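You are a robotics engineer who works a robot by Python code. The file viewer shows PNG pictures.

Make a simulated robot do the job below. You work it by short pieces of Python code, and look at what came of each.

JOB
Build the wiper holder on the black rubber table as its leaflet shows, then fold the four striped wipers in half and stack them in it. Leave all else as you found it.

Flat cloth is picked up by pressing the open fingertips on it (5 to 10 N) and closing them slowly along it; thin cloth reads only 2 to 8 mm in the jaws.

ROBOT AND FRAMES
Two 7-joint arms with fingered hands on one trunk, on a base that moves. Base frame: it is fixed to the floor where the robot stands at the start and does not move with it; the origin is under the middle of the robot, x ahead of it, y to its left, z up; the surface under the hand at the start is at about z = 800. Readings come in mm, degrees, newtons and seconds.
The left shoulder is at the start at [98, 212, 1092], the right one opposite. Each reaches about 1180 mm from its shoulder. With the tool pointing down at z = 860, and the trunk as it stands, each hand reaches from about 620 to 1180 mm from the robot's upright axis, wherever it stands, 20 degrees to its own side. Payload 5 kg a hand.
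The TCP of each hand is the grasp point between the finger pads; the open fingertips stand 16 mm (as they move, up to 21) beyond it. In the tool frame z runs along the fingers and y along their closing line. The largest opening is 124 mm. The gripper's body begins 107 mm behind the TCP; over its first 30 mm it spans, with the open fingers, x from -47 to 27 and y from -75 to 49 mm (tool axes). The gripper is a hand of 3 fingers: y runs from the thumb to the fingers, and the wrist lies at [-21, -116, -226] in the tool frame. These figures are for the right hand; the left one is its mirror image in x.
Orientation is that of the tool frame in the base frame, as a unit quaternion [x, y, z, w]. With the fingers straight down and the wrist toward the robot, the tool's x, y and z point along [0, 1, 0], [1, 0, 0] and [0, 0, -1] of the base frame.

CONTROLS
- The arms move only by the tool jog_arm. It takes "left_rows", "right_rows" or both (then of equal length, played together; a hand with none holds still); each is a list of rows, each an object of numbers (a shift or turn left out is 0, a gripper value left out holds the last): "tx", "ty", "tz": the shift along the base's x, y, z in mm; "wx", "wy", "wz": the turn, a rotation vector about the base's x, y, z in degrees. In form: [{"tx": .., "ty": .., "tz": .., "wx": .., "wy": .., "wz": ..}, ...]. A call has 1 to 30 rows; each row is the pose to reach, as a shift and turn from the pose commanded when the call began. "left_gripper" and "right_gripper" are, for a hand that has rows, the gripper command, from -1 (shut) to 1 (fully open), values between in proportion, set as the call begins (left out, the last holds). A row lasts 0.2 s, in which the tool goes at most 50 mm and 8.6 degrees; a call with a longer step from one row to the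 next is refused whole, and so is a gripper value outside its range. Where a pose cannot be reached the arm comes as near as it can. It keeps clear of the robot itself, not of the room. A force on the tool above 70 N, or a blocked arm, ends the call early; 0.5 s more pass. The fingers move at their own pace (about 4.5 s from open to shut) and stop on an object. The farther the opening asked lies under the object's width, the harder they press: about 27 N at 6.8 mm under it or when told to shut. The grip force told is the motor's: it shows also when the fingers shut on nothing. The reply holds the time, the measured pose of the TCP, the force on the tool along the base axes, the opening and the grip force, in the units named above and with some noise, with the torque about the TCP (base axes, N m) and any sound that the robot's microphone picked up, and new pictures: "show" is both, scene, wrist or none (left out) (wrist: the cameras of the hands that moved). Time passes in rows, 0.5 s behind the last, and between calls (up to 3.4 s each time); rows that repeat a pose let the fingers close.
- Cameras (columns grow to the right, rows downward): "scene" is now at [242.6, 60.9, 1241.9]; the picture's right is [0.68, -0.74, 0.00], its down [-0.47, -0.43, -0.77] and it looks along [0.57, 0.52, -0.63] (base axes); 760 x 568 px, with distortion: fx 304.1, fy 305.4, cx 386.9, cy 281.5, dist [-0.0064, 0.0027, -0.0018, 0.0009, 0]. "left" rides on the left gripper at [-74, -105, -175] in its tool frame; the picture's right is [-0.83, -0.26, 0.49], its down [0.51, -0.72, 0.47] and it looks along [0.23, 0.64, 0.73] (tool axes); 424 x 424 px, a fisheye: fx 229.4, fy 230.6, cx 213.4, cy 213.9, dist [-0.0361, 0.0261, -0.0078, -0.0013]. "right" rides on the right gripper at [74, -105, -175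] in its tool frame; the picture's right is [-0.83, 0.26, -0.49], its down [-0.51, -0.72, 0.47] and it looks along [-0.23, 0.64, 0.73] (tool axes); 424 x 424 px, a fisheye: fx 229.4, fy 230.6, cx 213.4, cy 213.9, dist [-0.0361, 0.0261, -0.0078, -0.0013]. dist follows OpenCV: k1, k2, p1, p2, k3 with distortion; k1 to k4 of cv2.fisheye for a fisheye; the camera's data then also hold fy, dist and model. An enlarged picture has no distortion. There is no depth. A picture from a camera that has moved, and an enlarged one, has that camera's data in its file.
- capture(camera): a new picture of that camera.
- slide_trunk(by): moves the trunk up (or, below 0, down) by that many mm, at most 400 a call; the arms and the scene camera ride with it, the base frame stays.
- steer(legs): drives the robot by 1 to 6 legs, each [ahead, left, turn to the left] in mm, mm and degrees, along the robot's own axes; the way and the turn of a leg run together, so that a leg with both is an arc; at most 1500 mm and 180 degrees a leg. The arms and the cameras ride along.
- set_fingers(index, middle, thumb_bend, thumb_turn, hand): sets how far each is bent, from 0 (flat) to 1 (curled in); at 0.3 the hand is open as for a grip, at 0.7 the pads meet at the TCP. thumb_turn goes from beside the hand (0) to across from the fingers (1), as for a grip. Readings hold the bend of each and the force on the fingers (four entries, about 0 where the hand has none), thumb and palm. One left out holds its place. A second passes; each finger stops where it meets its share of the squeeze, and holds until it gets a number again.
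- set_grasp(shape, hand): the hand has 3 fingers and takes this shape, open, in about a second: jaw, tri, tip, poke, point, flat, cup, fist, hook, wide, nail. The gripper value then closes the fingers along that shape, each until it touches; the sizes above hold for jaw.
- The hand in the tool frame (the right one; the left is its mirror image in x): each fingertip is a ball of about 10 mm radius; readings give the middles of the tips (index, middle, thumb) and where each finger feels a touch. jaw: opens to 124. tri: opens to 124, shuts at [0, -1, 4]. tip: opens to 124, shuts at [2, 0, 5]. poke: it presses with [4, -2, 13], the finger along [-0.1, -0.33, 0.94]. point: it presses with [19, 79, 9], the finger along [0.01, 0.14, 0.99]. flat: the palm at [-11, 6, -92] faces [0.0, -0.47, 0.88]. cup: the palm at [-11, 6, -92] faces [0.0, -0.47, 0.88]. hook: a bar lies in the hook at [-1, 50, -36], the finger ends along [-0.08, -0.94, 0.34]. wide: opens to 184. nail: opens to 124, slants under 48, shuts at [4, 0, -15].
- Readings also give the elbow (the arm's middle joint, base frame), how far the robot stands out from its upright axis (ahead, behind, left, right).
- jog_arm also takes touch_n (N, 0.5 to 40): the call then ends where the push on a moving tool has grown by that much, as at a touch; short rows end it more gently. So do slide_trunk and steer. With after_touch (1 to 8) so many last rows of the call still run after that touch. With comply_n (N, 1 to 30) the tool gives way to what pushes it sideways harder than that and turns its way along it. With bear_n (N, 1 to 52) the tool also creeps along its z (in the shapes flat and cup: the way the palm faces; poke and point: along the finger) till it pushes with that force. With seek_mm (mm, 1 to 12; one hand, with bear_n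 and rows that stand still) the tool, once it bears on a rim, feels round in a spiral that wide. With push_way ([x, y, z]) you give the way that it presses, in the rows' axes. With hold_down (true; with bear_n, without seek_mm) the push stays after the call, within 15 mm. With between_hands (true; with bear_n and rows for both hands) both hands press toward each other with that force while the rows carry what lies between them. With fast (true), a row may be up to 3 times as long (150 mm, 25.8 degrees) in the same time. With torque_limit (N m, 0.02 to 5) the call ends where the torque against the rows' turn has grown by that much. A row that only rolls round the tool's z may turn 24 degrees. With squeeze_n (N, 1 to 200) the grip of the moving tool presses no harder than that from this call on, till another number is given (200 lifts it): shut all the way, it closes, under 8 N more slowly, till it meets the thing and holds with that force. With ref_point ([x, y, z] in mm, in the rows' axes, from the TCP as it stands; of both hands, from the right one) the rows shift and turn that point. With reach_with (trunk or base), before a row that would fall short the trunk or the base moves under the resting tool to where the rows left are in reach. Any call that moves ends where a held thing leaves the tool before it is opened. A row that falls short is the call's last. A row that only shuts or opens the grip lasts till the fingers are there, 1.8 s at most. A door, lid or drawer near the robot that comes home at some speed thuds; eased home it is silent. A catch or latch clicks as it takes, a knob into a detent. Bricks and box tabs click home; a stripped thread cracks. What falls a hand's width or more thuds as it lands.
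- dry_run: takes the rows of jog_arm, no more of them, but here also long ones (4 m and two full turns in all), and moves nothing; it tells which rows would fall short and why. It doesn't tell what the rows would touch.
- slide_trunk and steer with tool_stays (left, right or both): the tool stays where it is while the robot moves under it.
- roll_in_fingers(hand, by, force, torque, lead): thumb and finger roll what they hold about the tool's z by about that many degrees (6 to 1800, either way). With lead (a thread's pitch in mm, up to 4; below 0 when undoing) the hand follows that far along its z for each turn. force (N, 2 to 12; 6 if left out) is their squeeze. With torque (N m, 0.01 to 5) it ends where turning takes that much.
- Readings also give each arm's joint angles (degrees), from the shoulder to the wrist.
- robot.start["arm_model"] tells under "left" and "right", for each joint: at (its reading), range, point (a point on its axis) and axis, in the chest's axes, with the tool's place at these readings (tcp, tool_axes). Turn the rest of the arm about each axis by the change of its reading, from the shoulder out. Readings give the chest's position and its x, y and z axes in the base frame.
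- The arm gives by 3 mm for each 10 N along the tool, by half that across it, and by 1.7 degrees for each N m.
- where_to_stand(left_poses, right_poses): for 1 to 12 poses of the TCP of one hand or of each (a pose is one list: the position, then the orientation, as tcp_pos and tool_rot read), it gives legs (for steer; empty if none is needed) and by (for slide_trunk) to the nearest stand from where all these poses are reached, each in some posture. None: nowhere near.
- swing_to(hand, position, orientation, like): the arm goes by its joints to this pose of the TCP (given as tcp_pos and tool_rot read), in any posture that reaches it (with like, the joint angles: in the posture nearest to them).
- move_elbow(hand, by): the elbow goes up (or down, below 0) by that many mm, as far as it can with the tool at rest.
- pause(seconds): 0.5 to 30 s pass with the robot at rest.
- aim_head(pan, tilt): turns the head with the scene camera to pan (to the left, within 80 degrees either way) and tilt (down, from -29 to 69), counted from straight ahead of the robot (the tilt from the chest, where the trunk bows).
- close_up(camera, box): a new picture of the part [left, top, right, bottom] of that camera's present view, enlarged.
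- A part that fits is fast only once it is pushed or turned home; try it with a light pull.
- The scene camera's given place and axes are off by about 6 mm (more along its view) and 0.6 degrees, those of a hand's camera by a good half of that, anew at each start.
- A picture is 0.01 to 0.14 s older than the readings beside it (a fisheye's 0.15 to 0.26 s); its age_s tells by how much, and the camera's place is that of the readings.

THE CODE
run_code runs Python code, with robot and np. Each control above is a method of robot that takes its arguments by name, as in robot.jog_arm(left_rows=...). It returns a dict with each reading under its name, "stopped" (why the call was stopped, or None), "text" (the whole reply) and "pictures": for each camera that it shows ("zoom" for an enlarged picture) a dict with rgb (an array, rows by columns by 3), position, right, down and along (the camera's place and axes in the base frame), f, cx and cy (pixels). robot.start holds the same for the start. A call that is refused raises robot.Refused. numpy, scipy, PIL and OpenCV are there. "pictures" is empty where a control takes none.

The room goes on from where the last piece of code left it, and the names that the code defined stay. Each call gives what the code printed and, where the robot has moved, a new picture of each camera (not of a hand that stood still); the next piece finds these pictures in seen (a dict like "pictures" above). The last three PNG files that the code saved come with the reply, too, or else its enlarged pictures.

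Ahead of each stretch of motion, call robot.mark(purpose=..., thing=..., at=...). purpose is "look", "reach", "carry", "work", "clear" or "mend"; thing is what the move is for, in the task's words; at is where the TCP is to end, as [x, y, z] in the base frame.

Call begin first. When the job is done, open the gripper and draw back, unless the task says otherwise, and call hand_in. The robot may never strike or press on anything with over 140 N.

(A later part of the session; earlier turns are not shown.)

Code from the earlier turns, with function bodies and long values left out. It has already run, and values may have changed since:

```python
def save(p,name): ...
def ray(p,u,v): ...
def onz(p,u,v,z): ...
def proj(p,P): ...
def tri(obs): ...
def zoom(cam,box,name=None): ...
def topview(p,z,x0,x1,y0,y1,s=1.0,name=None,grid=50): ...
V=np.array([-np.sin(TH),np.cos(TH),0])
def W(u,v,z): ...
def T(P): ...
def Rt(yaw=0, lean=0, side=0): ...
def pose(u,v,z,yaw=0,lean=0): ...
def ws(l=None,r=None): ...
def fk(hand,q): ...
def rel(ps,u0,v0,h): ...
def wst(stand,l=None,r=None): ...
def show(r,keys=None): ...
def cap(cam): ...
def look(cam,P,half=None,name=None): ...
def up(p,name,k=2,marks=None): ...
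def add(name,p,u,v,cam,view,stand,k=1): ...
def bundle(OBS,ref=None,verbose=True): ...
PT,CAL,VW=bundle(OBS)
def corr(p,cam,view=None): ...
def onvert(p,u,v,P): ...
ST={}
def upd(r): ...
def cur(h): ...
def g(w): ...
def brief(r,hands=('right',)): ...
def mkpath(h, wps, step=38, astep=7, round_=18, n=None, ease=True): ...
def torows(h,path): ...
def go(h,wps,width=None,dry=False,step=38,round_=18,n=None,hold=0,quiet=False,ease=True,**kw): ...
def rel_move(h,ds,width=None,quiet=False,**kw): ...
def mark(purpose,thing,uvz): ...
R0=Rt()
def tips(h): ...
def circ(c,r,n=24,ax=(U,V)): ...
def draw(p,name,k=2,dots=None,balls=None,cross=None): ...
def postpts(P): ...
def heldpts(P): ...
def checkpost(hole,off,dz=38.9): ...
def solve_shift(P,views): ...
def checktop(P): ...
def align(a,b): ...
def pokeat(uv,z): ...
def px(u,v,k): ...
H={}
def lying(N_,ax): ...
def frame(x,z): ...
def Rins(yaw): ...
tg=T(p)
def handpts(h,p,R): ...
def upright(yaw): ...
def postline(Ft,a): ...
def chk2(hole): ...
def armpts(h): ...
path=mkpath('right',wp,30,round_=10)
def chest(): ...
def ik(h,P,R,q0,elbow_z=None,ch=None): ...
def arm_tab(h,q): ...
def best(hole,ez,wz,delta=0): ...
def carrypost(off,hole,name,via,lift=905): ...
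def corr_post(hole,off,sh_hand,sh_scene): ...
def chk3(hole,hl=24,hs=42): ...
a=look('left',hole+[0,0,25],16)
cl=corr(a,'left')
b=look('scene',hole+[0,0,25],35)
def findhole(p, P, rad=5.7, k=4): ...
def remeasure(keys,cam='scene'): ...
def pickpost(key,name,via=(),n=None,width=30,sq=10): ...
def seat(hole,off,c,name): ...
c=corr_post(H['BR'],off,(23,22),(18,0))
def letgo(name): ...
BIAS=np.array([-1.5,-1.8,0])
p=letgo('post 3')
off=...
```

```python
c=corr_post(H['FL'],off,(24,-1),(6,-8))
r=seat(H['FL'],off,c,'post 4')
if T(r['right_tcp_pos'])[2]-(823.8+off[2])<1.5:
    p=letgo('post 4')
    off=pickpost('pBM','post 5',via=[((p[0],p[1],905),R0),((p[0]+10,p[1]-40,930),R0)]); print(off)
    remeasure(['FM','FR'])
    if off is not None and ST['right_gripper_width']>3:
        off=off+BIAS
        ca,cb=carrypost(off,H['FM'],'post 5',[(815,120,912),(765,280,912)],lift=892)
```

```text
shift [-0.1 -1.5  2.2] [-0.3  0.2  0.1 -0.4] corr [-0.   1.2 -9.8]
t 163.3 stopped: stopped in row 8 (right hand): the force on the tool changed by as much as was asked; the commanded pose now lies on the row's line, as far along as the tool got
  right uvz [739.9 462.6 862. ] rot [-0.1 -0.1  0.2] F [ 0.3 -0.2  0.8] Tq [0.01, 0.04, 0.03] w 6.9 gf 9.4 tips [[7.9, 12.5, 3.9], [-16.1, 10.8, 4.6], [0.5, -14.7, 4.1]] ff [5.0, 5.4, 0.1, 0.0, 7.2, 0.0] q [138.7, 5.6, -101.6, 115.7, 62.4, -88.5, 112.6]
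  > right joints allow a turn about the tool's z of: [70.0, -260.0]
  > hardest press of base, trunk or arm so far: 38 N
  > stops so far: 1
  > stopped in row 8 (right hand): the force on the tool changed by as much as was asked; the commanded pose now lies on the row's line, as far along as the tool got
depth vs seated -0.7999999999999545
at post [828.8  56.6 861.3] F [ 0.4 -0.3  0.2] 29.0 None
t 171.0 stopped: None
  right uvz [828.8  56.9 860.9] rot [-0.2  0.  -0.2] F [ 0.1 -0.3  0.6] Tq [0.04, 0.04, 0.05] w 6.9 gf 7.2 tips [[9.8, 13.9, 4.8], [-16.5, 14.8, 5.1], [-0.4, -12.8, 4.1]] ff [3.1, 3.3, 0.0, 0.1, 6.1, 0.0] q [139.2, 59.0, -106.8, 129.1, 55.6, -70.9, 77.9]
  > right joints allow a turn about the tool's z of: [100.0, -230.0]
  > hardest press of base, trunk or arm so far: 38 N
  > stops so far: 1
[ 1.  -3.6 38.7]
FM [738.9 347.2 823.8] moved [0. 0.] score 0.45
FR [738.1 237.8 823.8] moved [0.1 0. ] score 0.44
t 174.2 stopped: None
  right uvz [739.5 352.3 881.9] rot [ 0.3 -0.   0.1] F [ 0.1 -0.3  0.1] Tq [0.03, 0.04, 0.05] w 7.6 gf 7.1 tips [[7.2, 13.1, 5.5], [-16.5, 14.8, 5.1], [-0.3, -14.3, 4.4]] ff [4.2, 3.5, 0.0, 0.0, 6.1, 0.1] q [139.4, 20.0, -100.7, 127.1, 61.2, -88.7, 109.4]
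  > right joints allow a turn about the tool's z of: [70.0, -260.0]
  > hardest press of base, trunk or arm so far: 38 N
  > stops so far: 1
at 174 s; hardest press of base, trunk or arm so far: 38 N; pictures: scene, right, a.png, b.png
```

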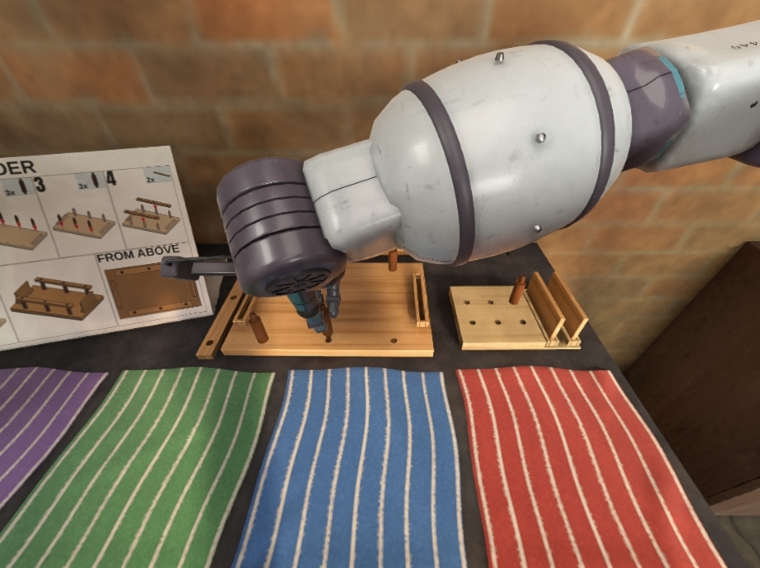

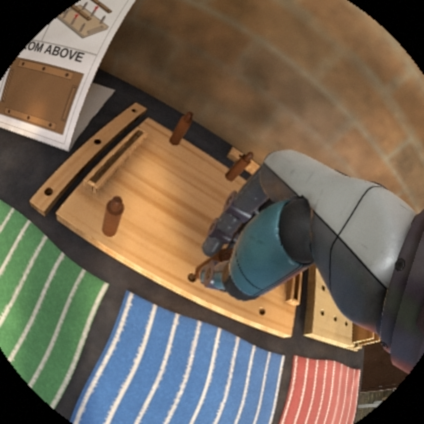

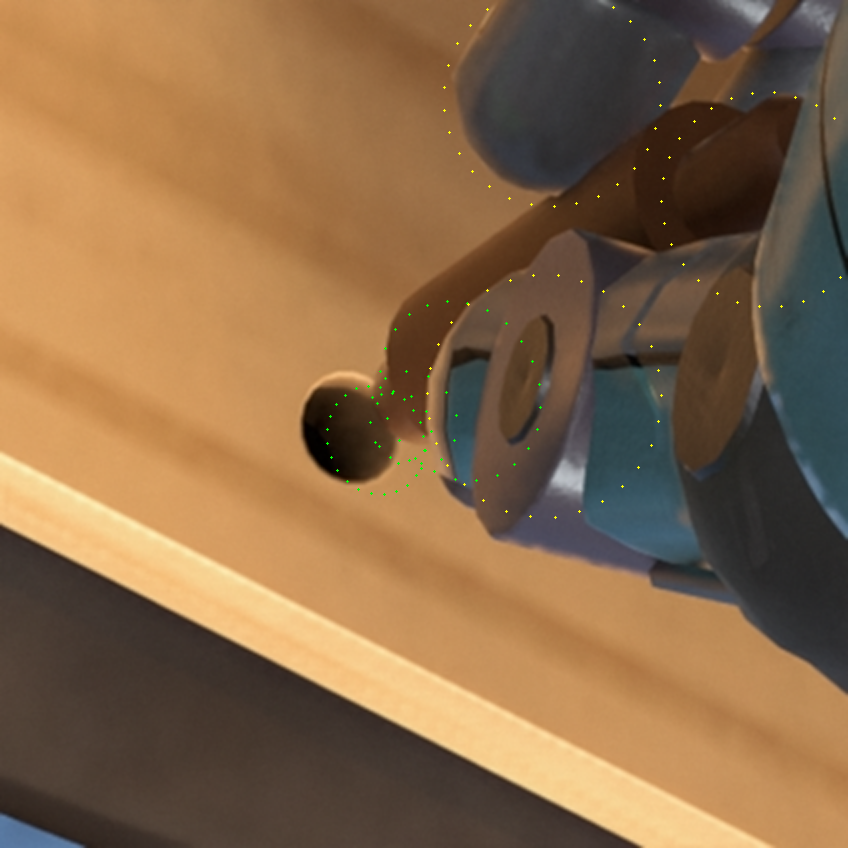

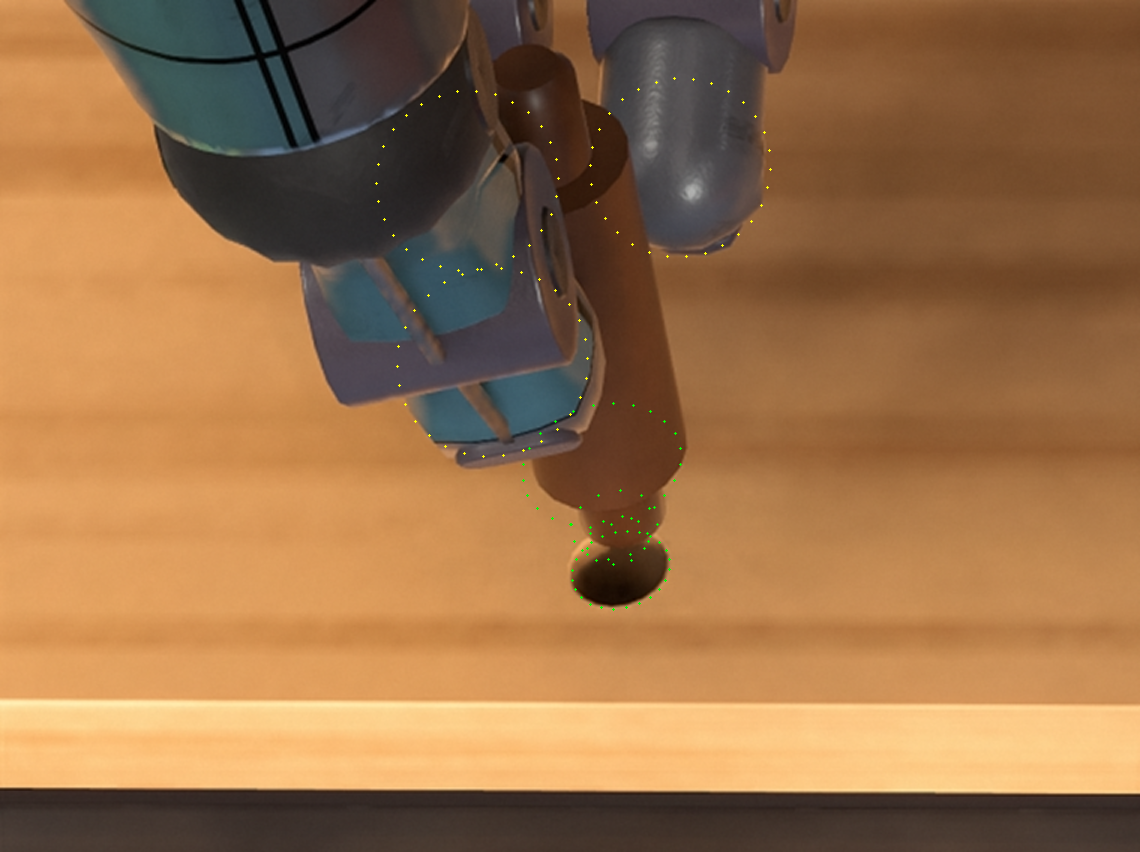

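```python
c=corr_post(H['FM'],off,(32,-10),(7,-15))
r=seat(H['FM'],off,c,'post 5')
if T(r['right_tcp_pos'])[2]-(823.8+off[2])<1.5:
    p=letgo('post 5')
    off=pickpost('pBR','post 6',via=[((p[0],p[1],905),R0),((p[0]+10,p[1]-40,930),R0)]); print(off)
    remeasure(['FR'])
    if off is not None and ST['right_gripper_width']>3:
        off=off+BIAS+[0.8,0,0]
        ca,cb=carrypost(off,H['FR'],'post 6',[(812,75,912),(765,180,912)],lift=892)
```

```text
shift [ 0.5 -1.4  3.2] [-0.5  0.4  0.3 -0.6] corr [ -0.5   1.8 -11.6]
t 176.4 stopped: stopped in row 8 (right hand): the force on the tool changed by as much as was asked; the commanded pose now lies on the row's line, as far along as the tool got
  right uvz [738.5 353.8 862.1] rot [ 0.3 -0.   0.2] F [0.  0.1 0.5] Tq [-0.07, 0.03, -0.01] w 8.2 gf 9.1 tips [[8.0, 13.4, 4.4], [-16.5, 14.8, 5.1], [1.0, -12.6, 3.0]] ff [4.1, 3.7, 0.1, 0.0, 7.4, 0.0] q [138.4, 19.5, -102.3, 127.2, 59.2, -88.1, 110.6]
  > right joints allow a turn about the tool's z of: [70.0, -260.0]
  > hardest press of base, trunk or arm so far: 38 N
  > stops so far: 1
  > stopped in row 8 (right hand): the force on the tool changed by as much as was asked; the commanded pose now lies on the row's line, as far along as the tool got
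depth vs seated -0.3999999999998636
at post [829.1  11.5 860.4] F [ 0.3 -0.4  0.3] 29.0 None
t 183.6 stopped: None
  right uvz [829.2  11.6 860.9] rot [-0.4  0.1  0.1] F [ 0.9 -0.6  0.6] Tq [0.06, 0.07, 0.08] w 6.6 gf 7.5 tips [[8.9, 13.0, 5.4], [-16.3, 14.5, 4.9], [1.1, -12.8, 4.4]] ff [4.2, 4.8, 0.0, 0.0, 6.8, 0.1] q [137.7, 64.8, -105.0, 128.6, 56.3, -69.0, 71.3]
  > right joints allow a turn about the tool's z of: [100.0, -230.0]
  > hardest press of base, trunk or arm so far: 38 N
  > stops so far: 1
[ 0.6 -3.3 38.7]
FR [738.  237.7 823.8] moved [-0.1 -0.1] score 0.44
t 186.5 stopped: None
  right uvz [738.  243.2 881.6] rot [ 0.2  0.1 -0.4] F [ 0.2 -0.3  0. ] Tq [0.05, 0.05, 0.06] w 6.9 gf 6.6 tips [[9.4, 12.3, 3.5], [-16.3, 14.5, 4.9], [0.2, -13.4, 3.8]] ff [3.6, 6.1, 0.1, 0.0, 8.2, 0.0] q [139.7, 35.2, -102.0, 135.6, 58.8, -86.5, 103.7]
  > right joints allow a turn about the tool's z of: [70.0, -260.0]
  > hardest press of base, trunk or arm so far: 38 N
  > stops so far: 1
at 187 s; hardest press of base, trunk or arm so far: 38 N; pictures: scene, right, a.png, b.png
```

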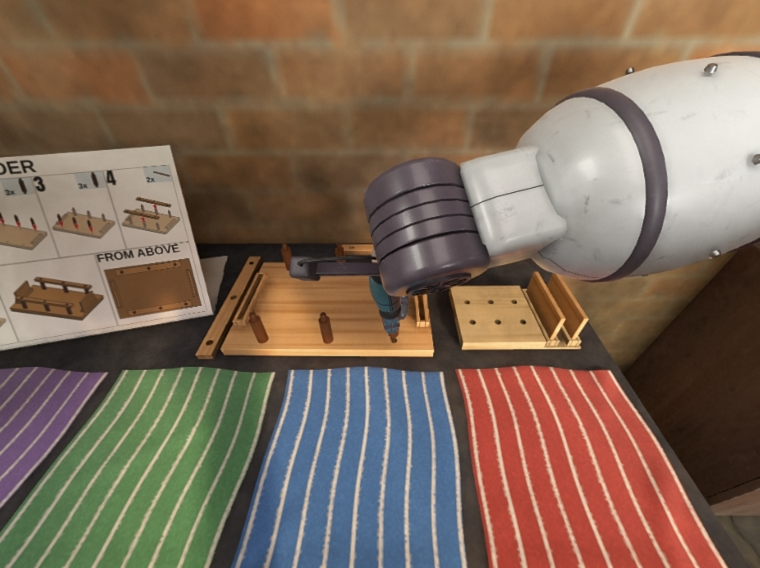

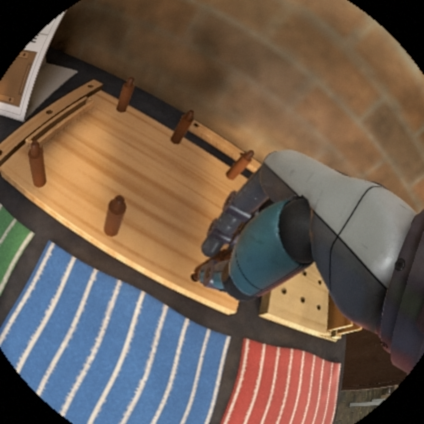

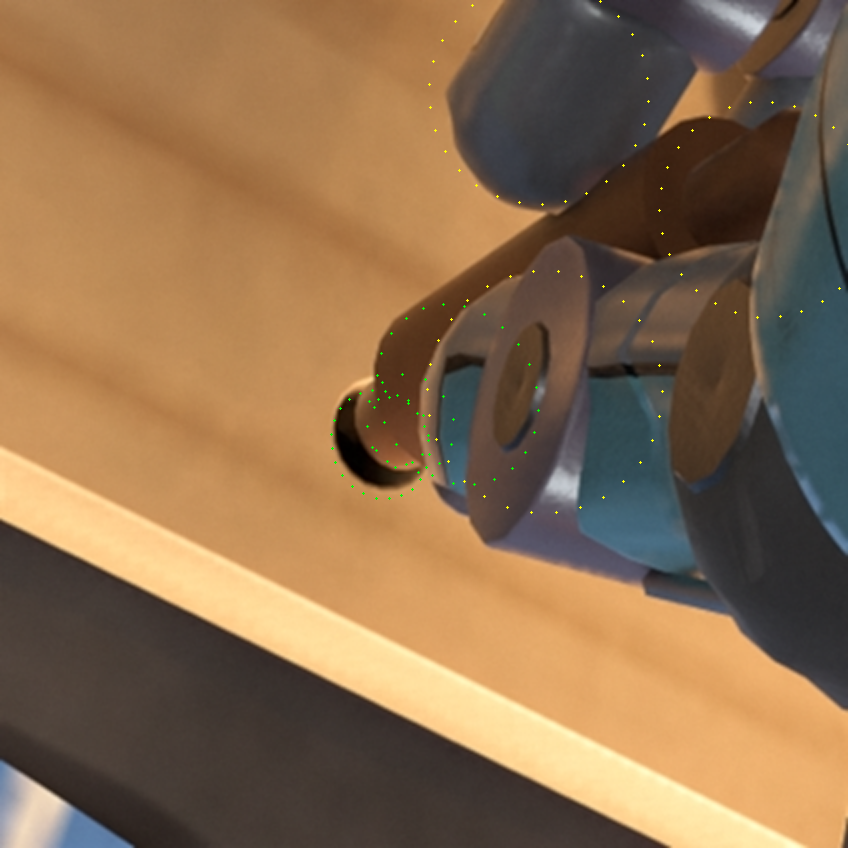

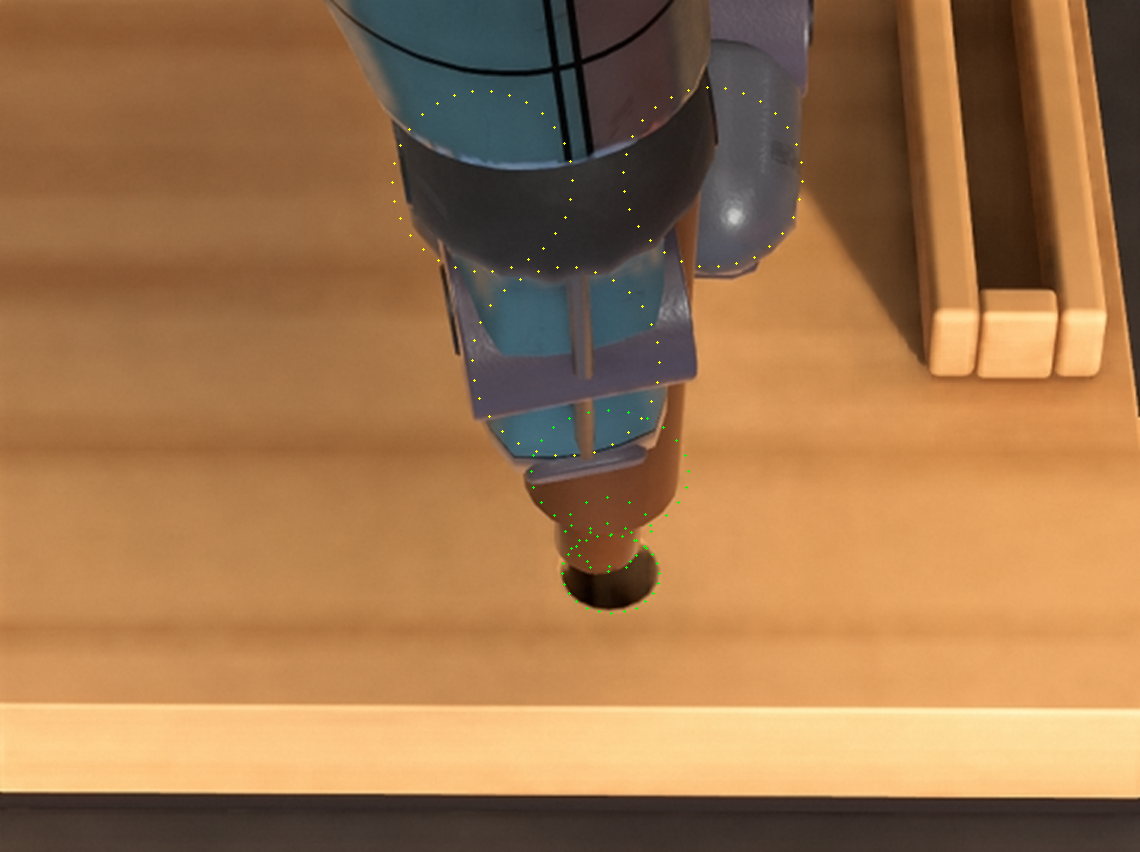

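```python
c=corr_post(H['FR'],off,(-12,14),(-10,4))
r=seat(H['FR'],off,c,'post 6')
assert T(r['right_tcp_pos'])[2]-(823.8+off[2])<1.5
p=letgo('post 6')
Rd=Rt(0,17); print(T(Rd.apply([0,0,100])))
midtip=np.array([-15.5,16,5]); 
hR=PT['rBR']
tg=T(hR+W(-14,0,10+16)-Rd.apply(midtip)); print(tg)
mark('reach','back rail',tg+[14,0,-18])
r=go('right',[((p[0],p[1],905),R0),((p[0]+30,p[1]-40,925),R0),((940,140,900),Rd),(tuple(tg),Rd)],step=30,round_=10,quiet=True,dry=True)
path=mkpath('right',[((p[0],p[1],905),R0),((p[0]+30,p[1]-40,925),R0),((940,140,900),Rd),(tuple(tg),Rd)],30,round_=10)
rows=torows('right',path)
r=upd(robot.jog_arm(right_rows=rows[:3])); 
r=go('right',[((p[0]+30,p[1]-45,925),R0),((940,135,900),Rd),(tuple(tg),Rd)],step=30,round_=10,width=13)
print([T(t) for t in tips('right')])
a=look('right',hR+[0,0,20],55); ca=corr(a,'right'); draw(ca,'a.png',2,circ(hR,6.6),tips('right'))
b=look('scene',hR+[0,0,30],45); cb=corr(b,'scene'); draw(cb,'b.png',1.5,circ(hR,6.6),tips('right'))
c_=look('left',hR+[0,0,40],18); cl=corr(c_,'left'); draw(cl,'c.png',2,circ(hR,6.6),tips('right'));
```

```text
shift [-3.   1.4  2.7] [ 0.3 -0.1 -0.2  0.2] corr [  3.1  -1.8 -10.8]
t 187.8 stopped: stopped in row 4 (right hand): the force on the tool changed by as much as was asked; the commanded pose now lies on the row's line, as far along as the tool got
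  right uvz [741.7 241.5 876.5] rot [ 0.2  0.1 -0.4] F [ 0.3 -0.4  0.8] Tq [0.01, 0.08, 0.04] w 6.6 gf 9.4 tips [[9.4, 12.3, 3.5], [-16.3, 14.5, 4.9], [0.2, -13.4, 3.8]] ff [5.1, 7.0, 0.1, 0.0, 8.9, 0.0] q [139.1, 35.5, -102.2, 135.3, 58.0, -86.3, 103.3]
  > right joints allow a turn about the tool's z of: [70.0, -260.0]
  > hardest press of base, trunk or arm so far: 38 N
  > stops so far: 1
  > stopped in row 4 (right hand): the force on the tool changed by as much as was asked; the commanded pose now lies on the row's line, as far along as the tool got
depth vs seated 14.000000000000114
Traceback (most recent call last):
  File "code74", line 4, in <module>
    assert T(r['right_tcp_pos'])[2]-(823.8+off[2])<1.5
           ^^^^^^^^^^^^^^^^^^^^^^^^^^^^^^^^^^^^^^^^^^^
AssertionError
at 188 s; hardest press of base, trunk or arm so far: 38 N; pictures: scene, right
```

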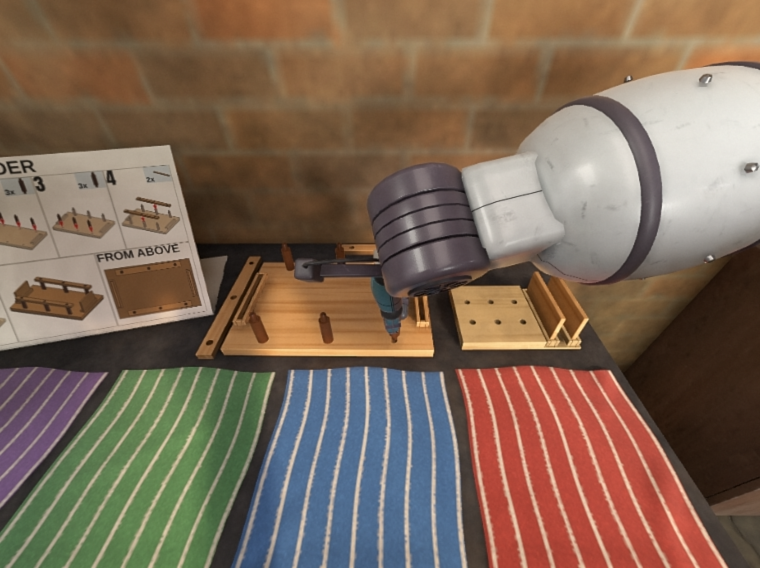

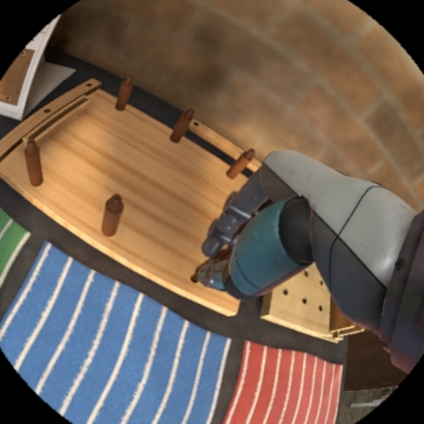

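```python
ca,cb=checkpost(H['FR'],off,off[2])
```

```text
at 188 s; hardest press of base, trunk or arm so far: 38 N; pictures: a.png, b.png
```

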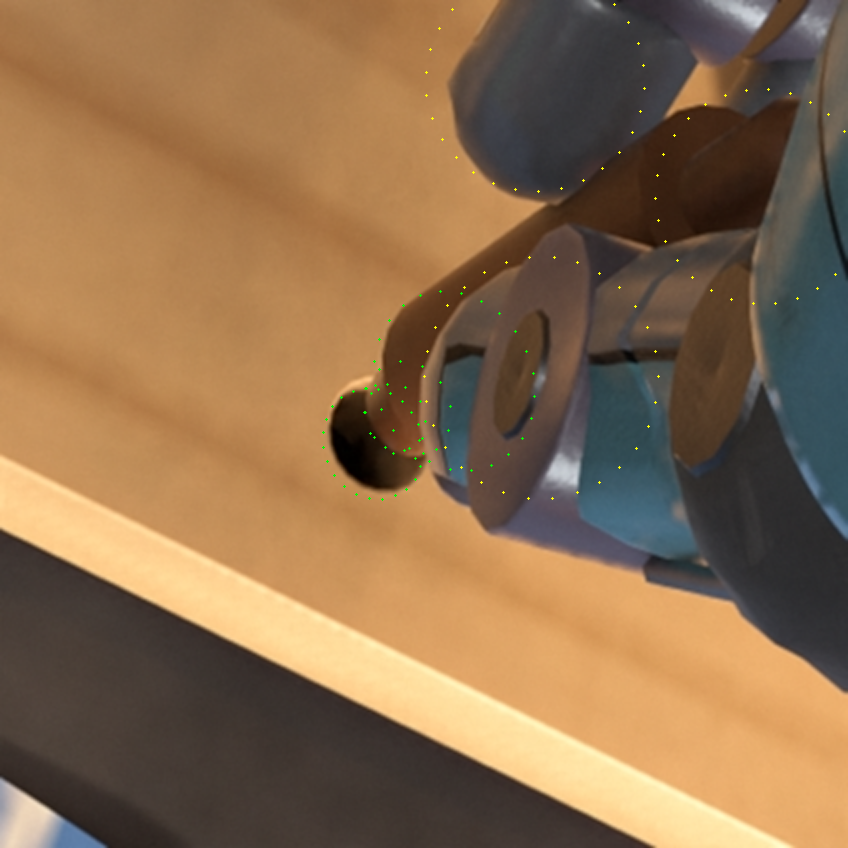

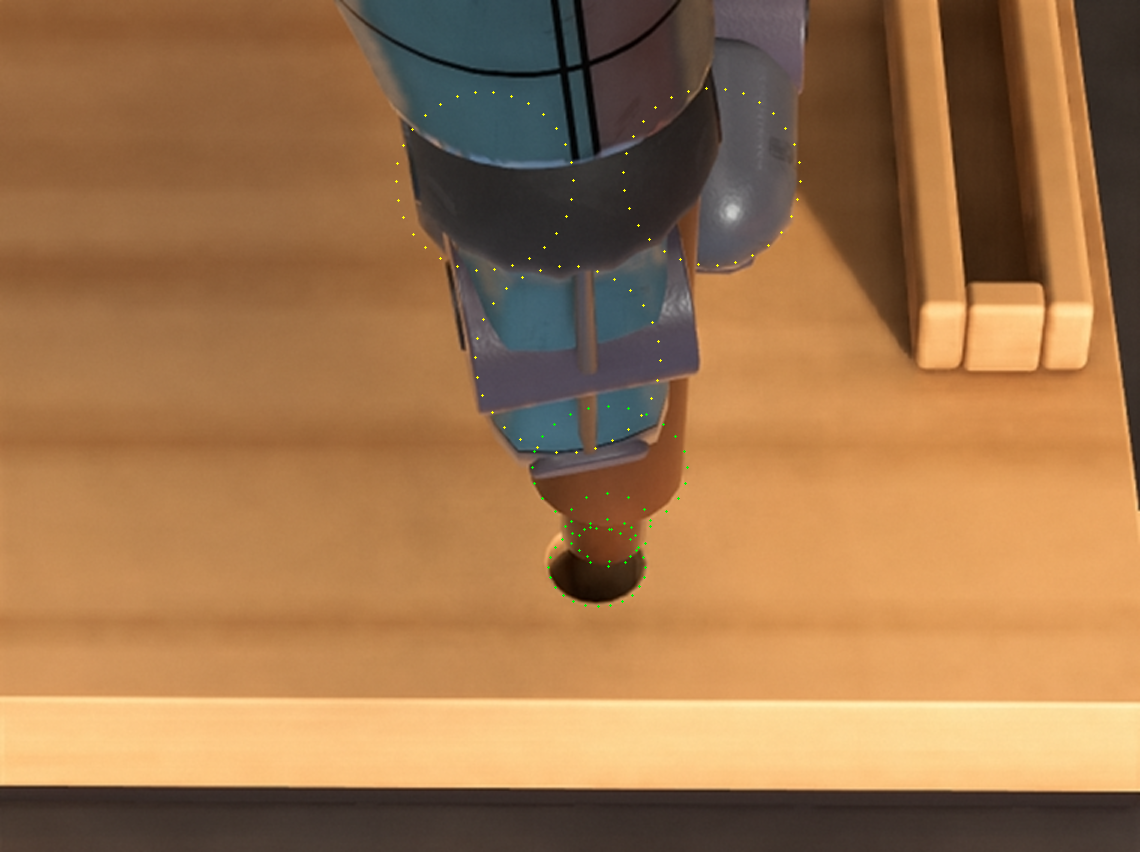

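```python
mark('mend','post 6',(738.4,243,862))
r=rel_move('right',[(0,0,1.5),(-3.3,1.6,1.5)]+[(-3.3,1.6,-z) for z in (2,6,10,14,17,19)],touch_n=4)
print(T(r['right_tcp_pos'])[2]-(823.8+off[2]))
ca,cb=checkpost(H['FR'],off,off[2])
```

```text
t 190.1 stopped: stopped in row 8 (right hand): the force on the tool changed by as much as was asked; the commanded pose now lies on the row's line, as far along as the tool got
  right uvz [737.6 243.2 862.3] rot [ 0.2 -0.  -0.4] F [ 0.2 -0.6  1. ] Tq [0.03, 0.01, 0.05] w 6.3 gf 9.9 tips [[9.4, 12.3, 3.5], [-16.3, 14.5, 4.9], [0.2, -13.4, 3.8]] ff [5.0, 7.4, 0.1, 0.0, 8.9, 0.1] q [137.5, 35.1, -102.7, 135.7, 56.0, -86.7, 104.2]
  > right joints allow a turn about the tool's z of: [70.0, -260.0]
  > hardest press of base, trunk or arm so far: 38 N
  > stops so far: 1
  > stopped in row 8 (right hand): the force on the tool changed by as much as was asked; the commanded pose now lies on the row's line, as far along as the tool got
-0.1999999999999318
at 190 s; hardest press of base, trunk or arm so far: 38 N; pictures: scene, right, a.png, b.png
```

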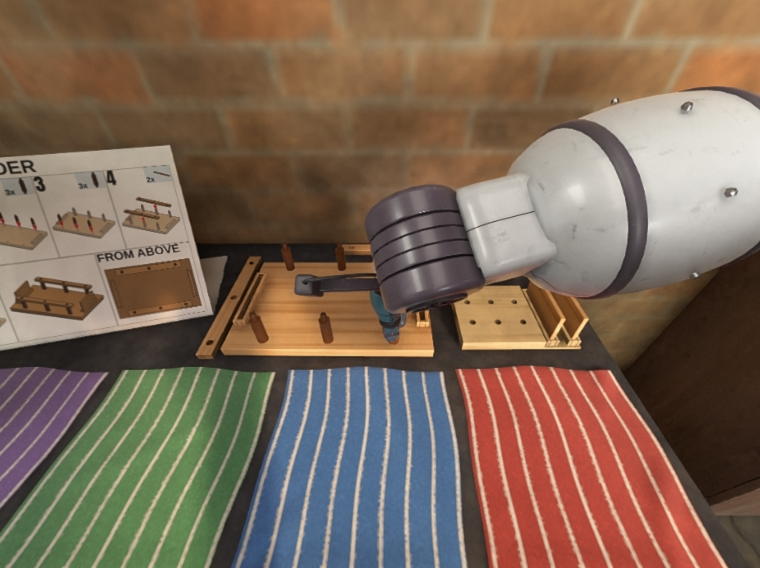

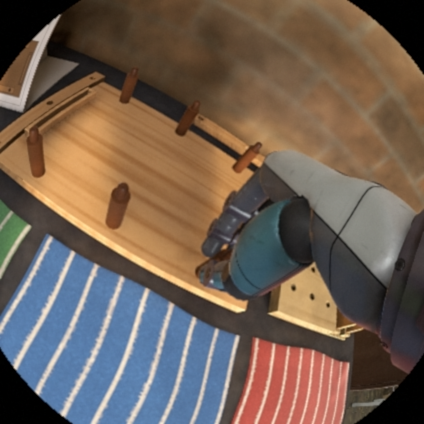

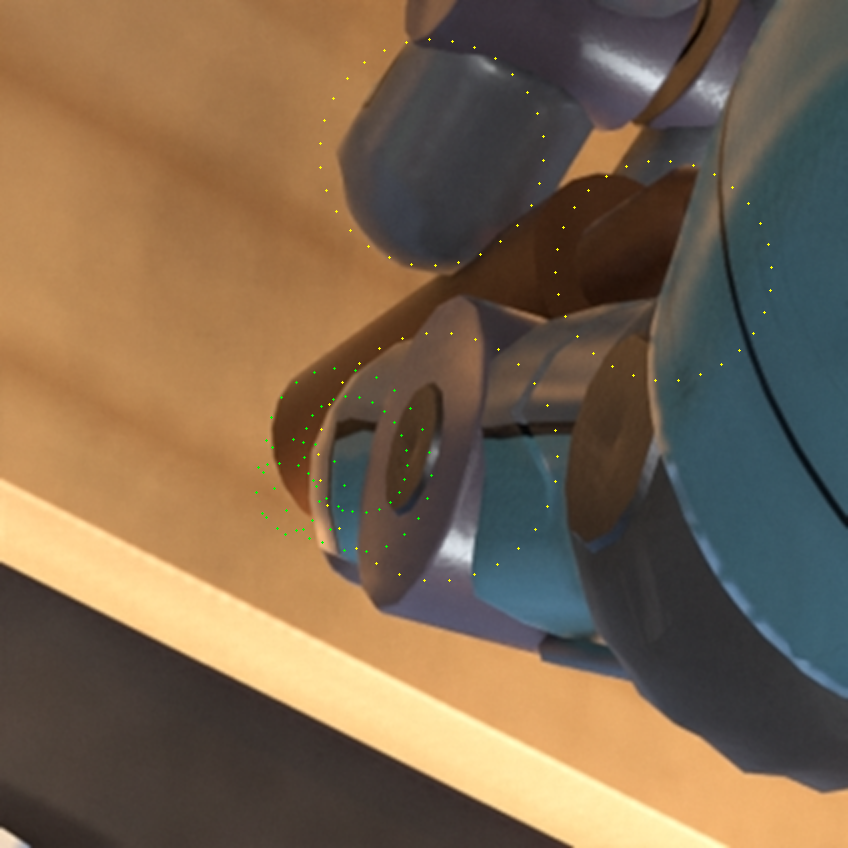

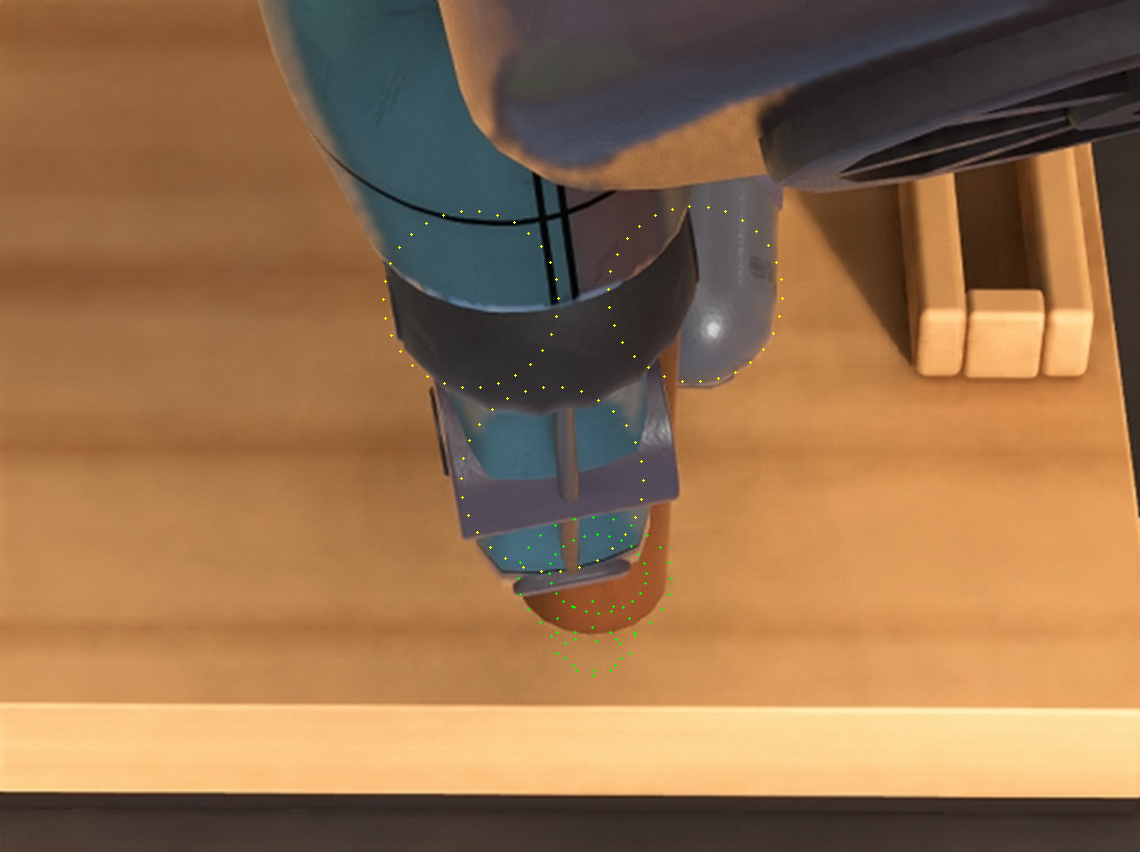

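```python
p=T(cur('right')[0]); mark('clear','post 6',(p[0],p[1],910))
rel_move('right',[(0,0,0)],width=16,quiet=True)
Rd=Rt(0,15); print(T(Rd.apply([0,0,100])))
midtip=np.array([-15.5,17.5,5]); 
hR=PT['rBR']
tg=T(hR+W(-10,0,10+14)-Rd.apply(midtip)); print(tg)
mark('reach','back rail',tg+[10,0,-16])
r=go('right',[((p[0],p[1],912),R0),((p[0]+30,p[1]-45,928),R0),((935,135,905),Rd),(tuple(tg),Rd)],step=30,round_=8)
print([T(t) for t in tips('right')])
a=look('right',hR+[0,0,20],55); ca=corr(a,'right'); draw(ca,'a.png',2,circ(hR,6.6),tips('right'))
b=look('scene',hR+[0,0,30],45); cb=corr(b,'scene'); draw(cb,'b.png',1.5,circ(hR,6.6),tips('right'))
c_=look('left',hR+[0,0,40],18); cl=corr(c_,'left'); draw(cl,'c.png',2,circ(hR,6.6),tips('right'));
```

```text
[ 25.9  -0.  -96.6]
[992.4 129.8 838.8]
t 195.0 stopped: None
  right uvz [993.3 129.2 839.1] rot [ -0.2 -15.1   0.3] F [ 0.  -0.3  0.2] Tq [0.02, 0.03, 0.06] w 13.9 gf 0.1 tips [[9.9, 17.3, 5.1], [-15.9, 18.4, 5.1], [1.3, -18.6, 3.5]] ff [0.0, 0.0, 0.1, 0.0, 0.1, 0.0] q [132.0, 43.9, -106.3, 111.2, 36.1, -63.6, 85.6]
  > right joints allow a turn about the tool's z of: [110.0, -50.0]
  > hardest press of base, trunk or arm so far: 38 N
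  > stops so far: 1
[array([1011.3,  139.1,  838.6]), array([1012.4,  113.3,  839. ]), array([976.2, 130.3, 830.9])]
at 195 s; hardest press of base, trunk or arm so far: 38 N; pictures: scene, right, a.png, b.png, c.png
```

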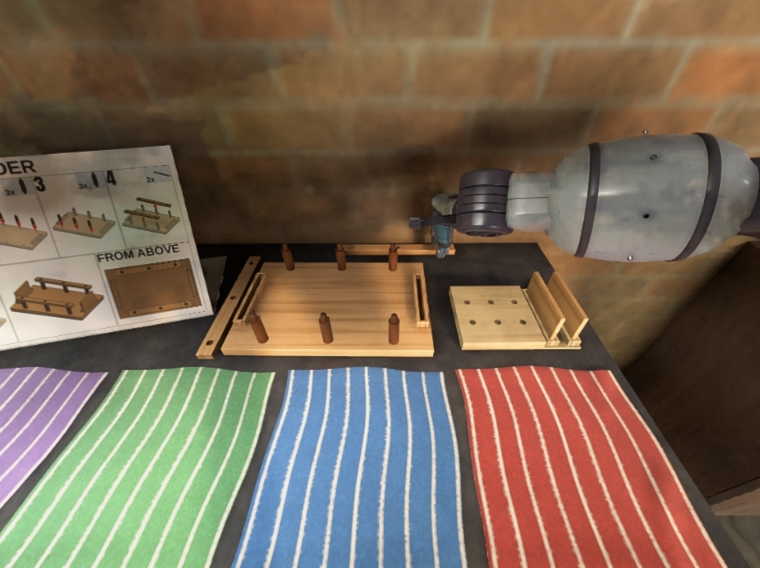

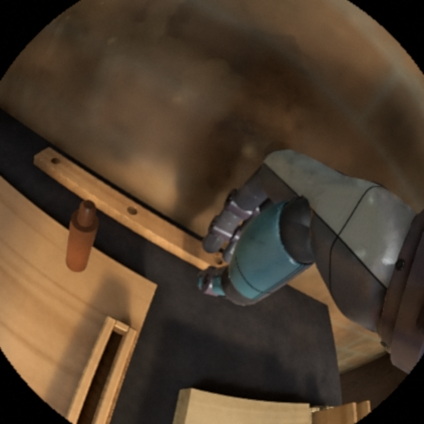

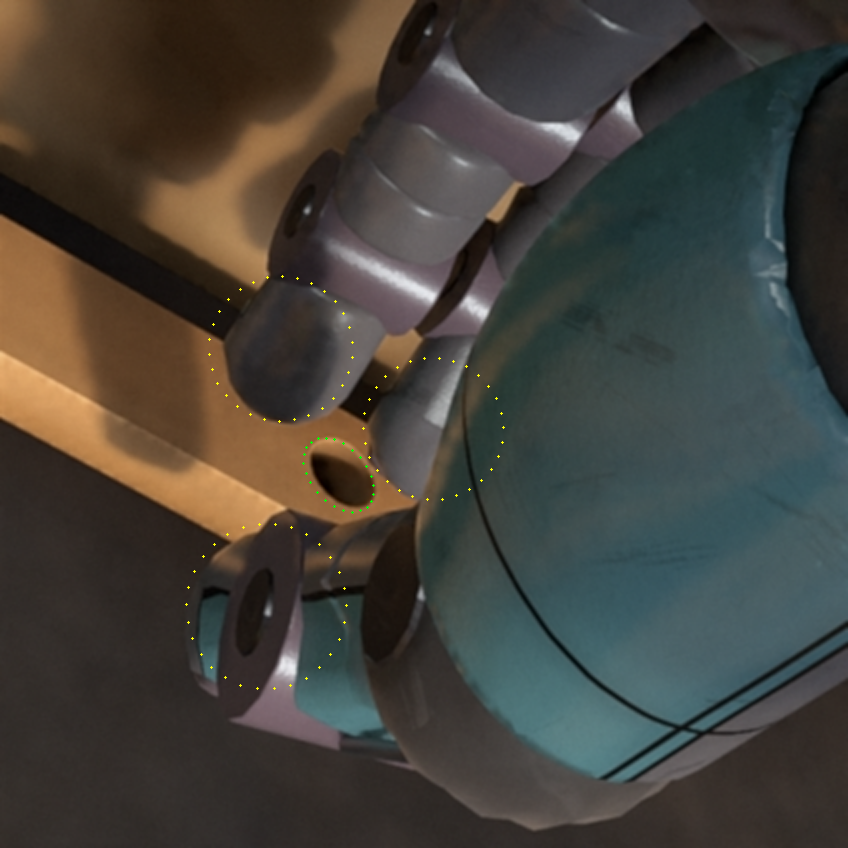

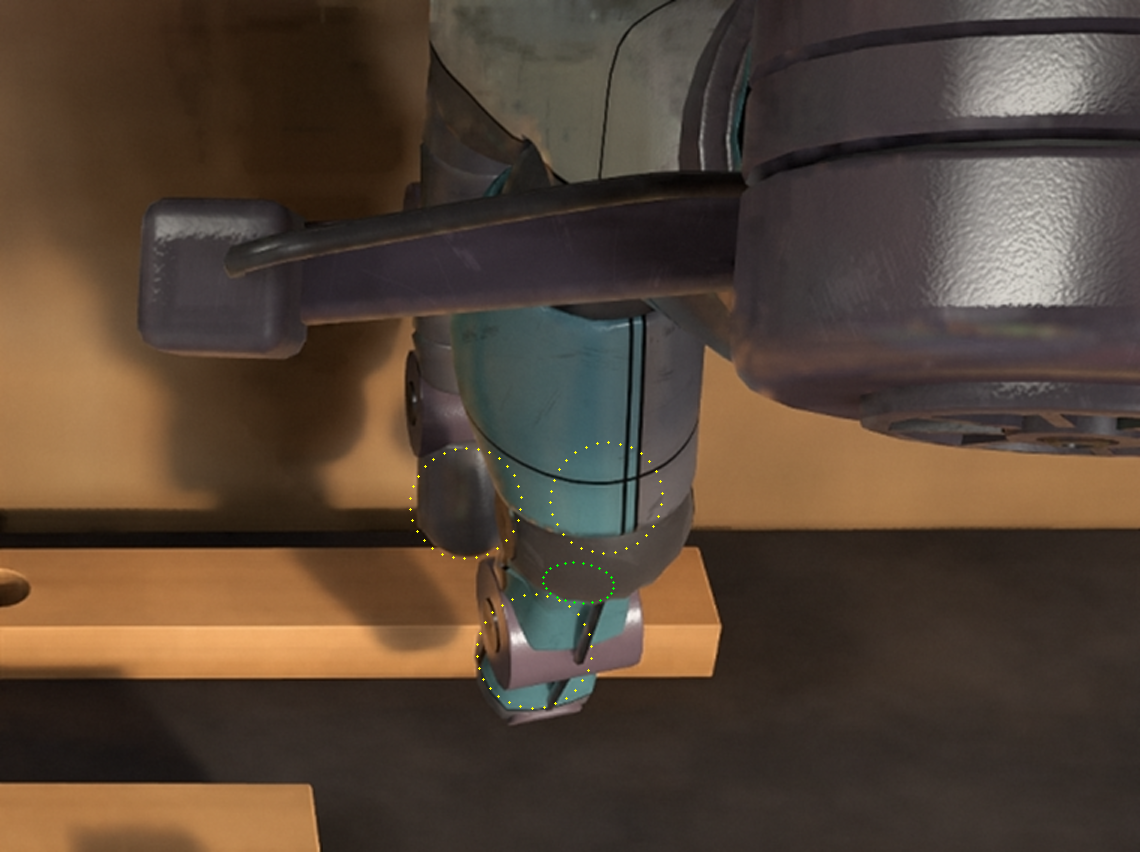

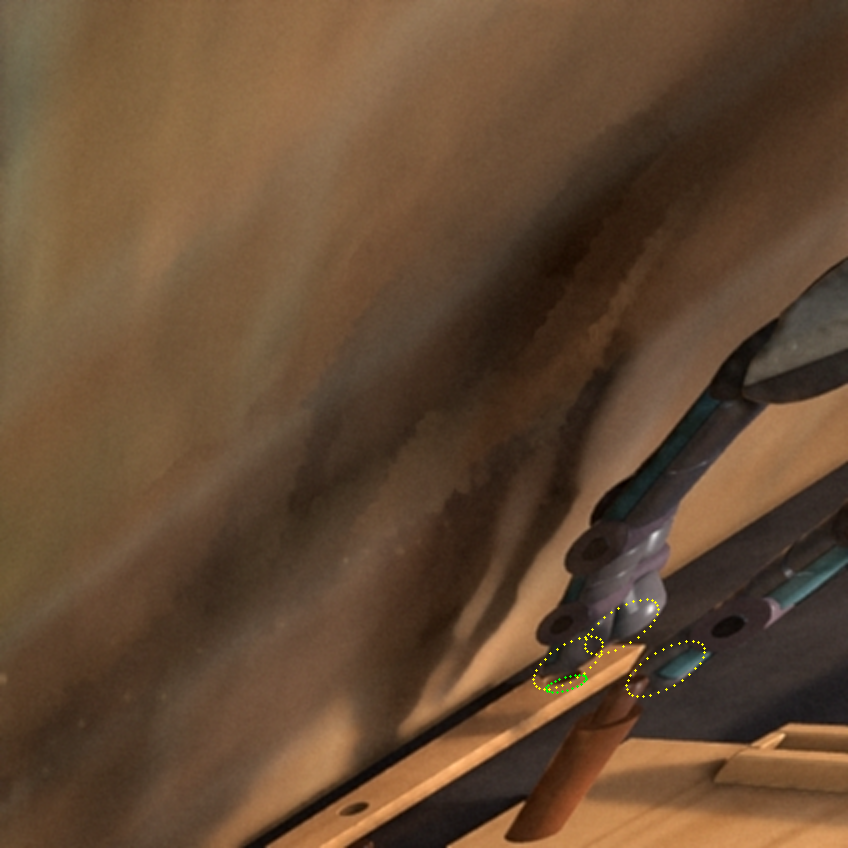

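```python
p,R=cur('right')
for n,ob in dict(PIP=[(ca,*px(420,33,2)),(cb,*px(412,388,1.5)),(cl,*px(594,547,2))],DIP=[(ca,*px(302,212,2)),(cl,*px(561,623,2))],thDIP=[(ca,*px(255,612,2)),(cb,*px(490,622,1.5)),(cl,*px(729,626,2))]).items():
    X,e=tri(ob); print(n,T(X),R.inv().apply(X-p),np.array(e))
o,d=ray(cl,*px(745,372,2)); t=((p+R.apply([12,0,0])-o)@V)/(d@V); print('MCP',R.inv().apply(o+t*d-p),T(o+t*d))
```

```text
PIP [1014.4  151.3  882.7] [ 21.9  31.8 -36.7] [ 6.8 18.2 11.4]
DIP [1017.1  148.1  859. ] [ 18.7  28.3 -13.1] [2.3 2.3]
thDIP [956.6 142.1 852.9] [ 13.1 -31.7 -22.9] [1.1 1.4 2.2]
MCP [ 11.6  40.5 -95.1] [1007.6  141.2  941.5]
at 195 s; hardest press of base, trunk or arm so far: 38 N; pictures: none, as the robot has not moved
```

```python
mark('work','back rail',(960,78,823))
r=rel_move('right',[(3,0.5,-3),(6,1,-6),(7.5,1,-10),(7.5,1,-14),(7.5,1,-17),(7.5,1,-20),(7.5,1,-22)],touch_n=3); print([T(t) for t in tips('right')])
if r['stopped']:
    s=np.array([.04,.12,.24,.38,.52,.66,.8,.92,1])
    r=rel_move('right',[(-42*x,-52*x,0) for x in s],bear_n=4,push_way=[0,0,-1]); print([T(t) for t in tips('right')])
a=look('right',W(990,170,815),110); ca=corr(a,'right'); draw(ca,'a.png',2,None,tips('right'))
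b=look('scene',W(990,170,815),85); cb=corr(b,'scene'); draw(cb,'b.png',1.5,None,tips('right'));
```

```text
t 196.9 stopped: stopped in row 7 (right hand): the force on the tool changed by as much as was asked; the commanded pose now lies on the row's line, as far along as the tool got
  right uvz [1000.7  130.6  823.4] rot [ -0.2 -15.2   0.3] F [ 0.6 -0.4  0.4] Tq [0.04, 0.04, 0.07] w 13.9 gf 0.0 tips [[9.9, 17.3, 5.1], [-15.9, 18.4, 5.1], [1.3, -18.6, 3.5]] ff [0.0, 0.4, 0.0, 0.0, 0.0, 0.0] q [130.1, 43.3, -106.0, 109.7, 34.5, -62.9, 85.8]
  > right joints allow a turn about the tool's z of: [110.0, -50.0]
  > hardest press of base, trunk or arm so far: 38 N
  > stops so far: 1
  > stopped in row 7 (right hand): the force on the tool changed by as much as was asked; the commanded pose now lies on the row's line, as far along as the tool got
[array([1018.6,  140.6,  823. ]), array([1019.8,  114.8,  823.4]), array([983.6, 131.8, 815.1])]
t 199.3 stopped: None
  right uvz [957.7  78.2 820.7] rot [ -0.1 -15.2   0.1] F [1.9 1.1 3.4] Tq [0.04, 0.1, 0.02] w 16.8 gf 0.1 tips [[9.9, 17.3, 5.1], [-15.9, 18.4, 5.1], [0.2, -17.6, 3.0]] ff [0.0, 0.0, 0.0, 0.0, 3.5, 0.1] q [129.4, 51.7, -105.6, 117.0, 32.5, -62.8, 84.6]
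  > right joints allow a turn about the tool's z of: [100.0, -50.0]
  > hardest press of base, trunk or arm so far: 38 N
  > stops so far: 1
[array([975.7,  88.1, 820.3]), array([976.8,  62.3, 820.6]), array([941.5,  78.3, 813.2])]
at 199 s; hardest press of base, trunk or arm so far: 38 N; pictures: scene, right, a.png, b.png
```

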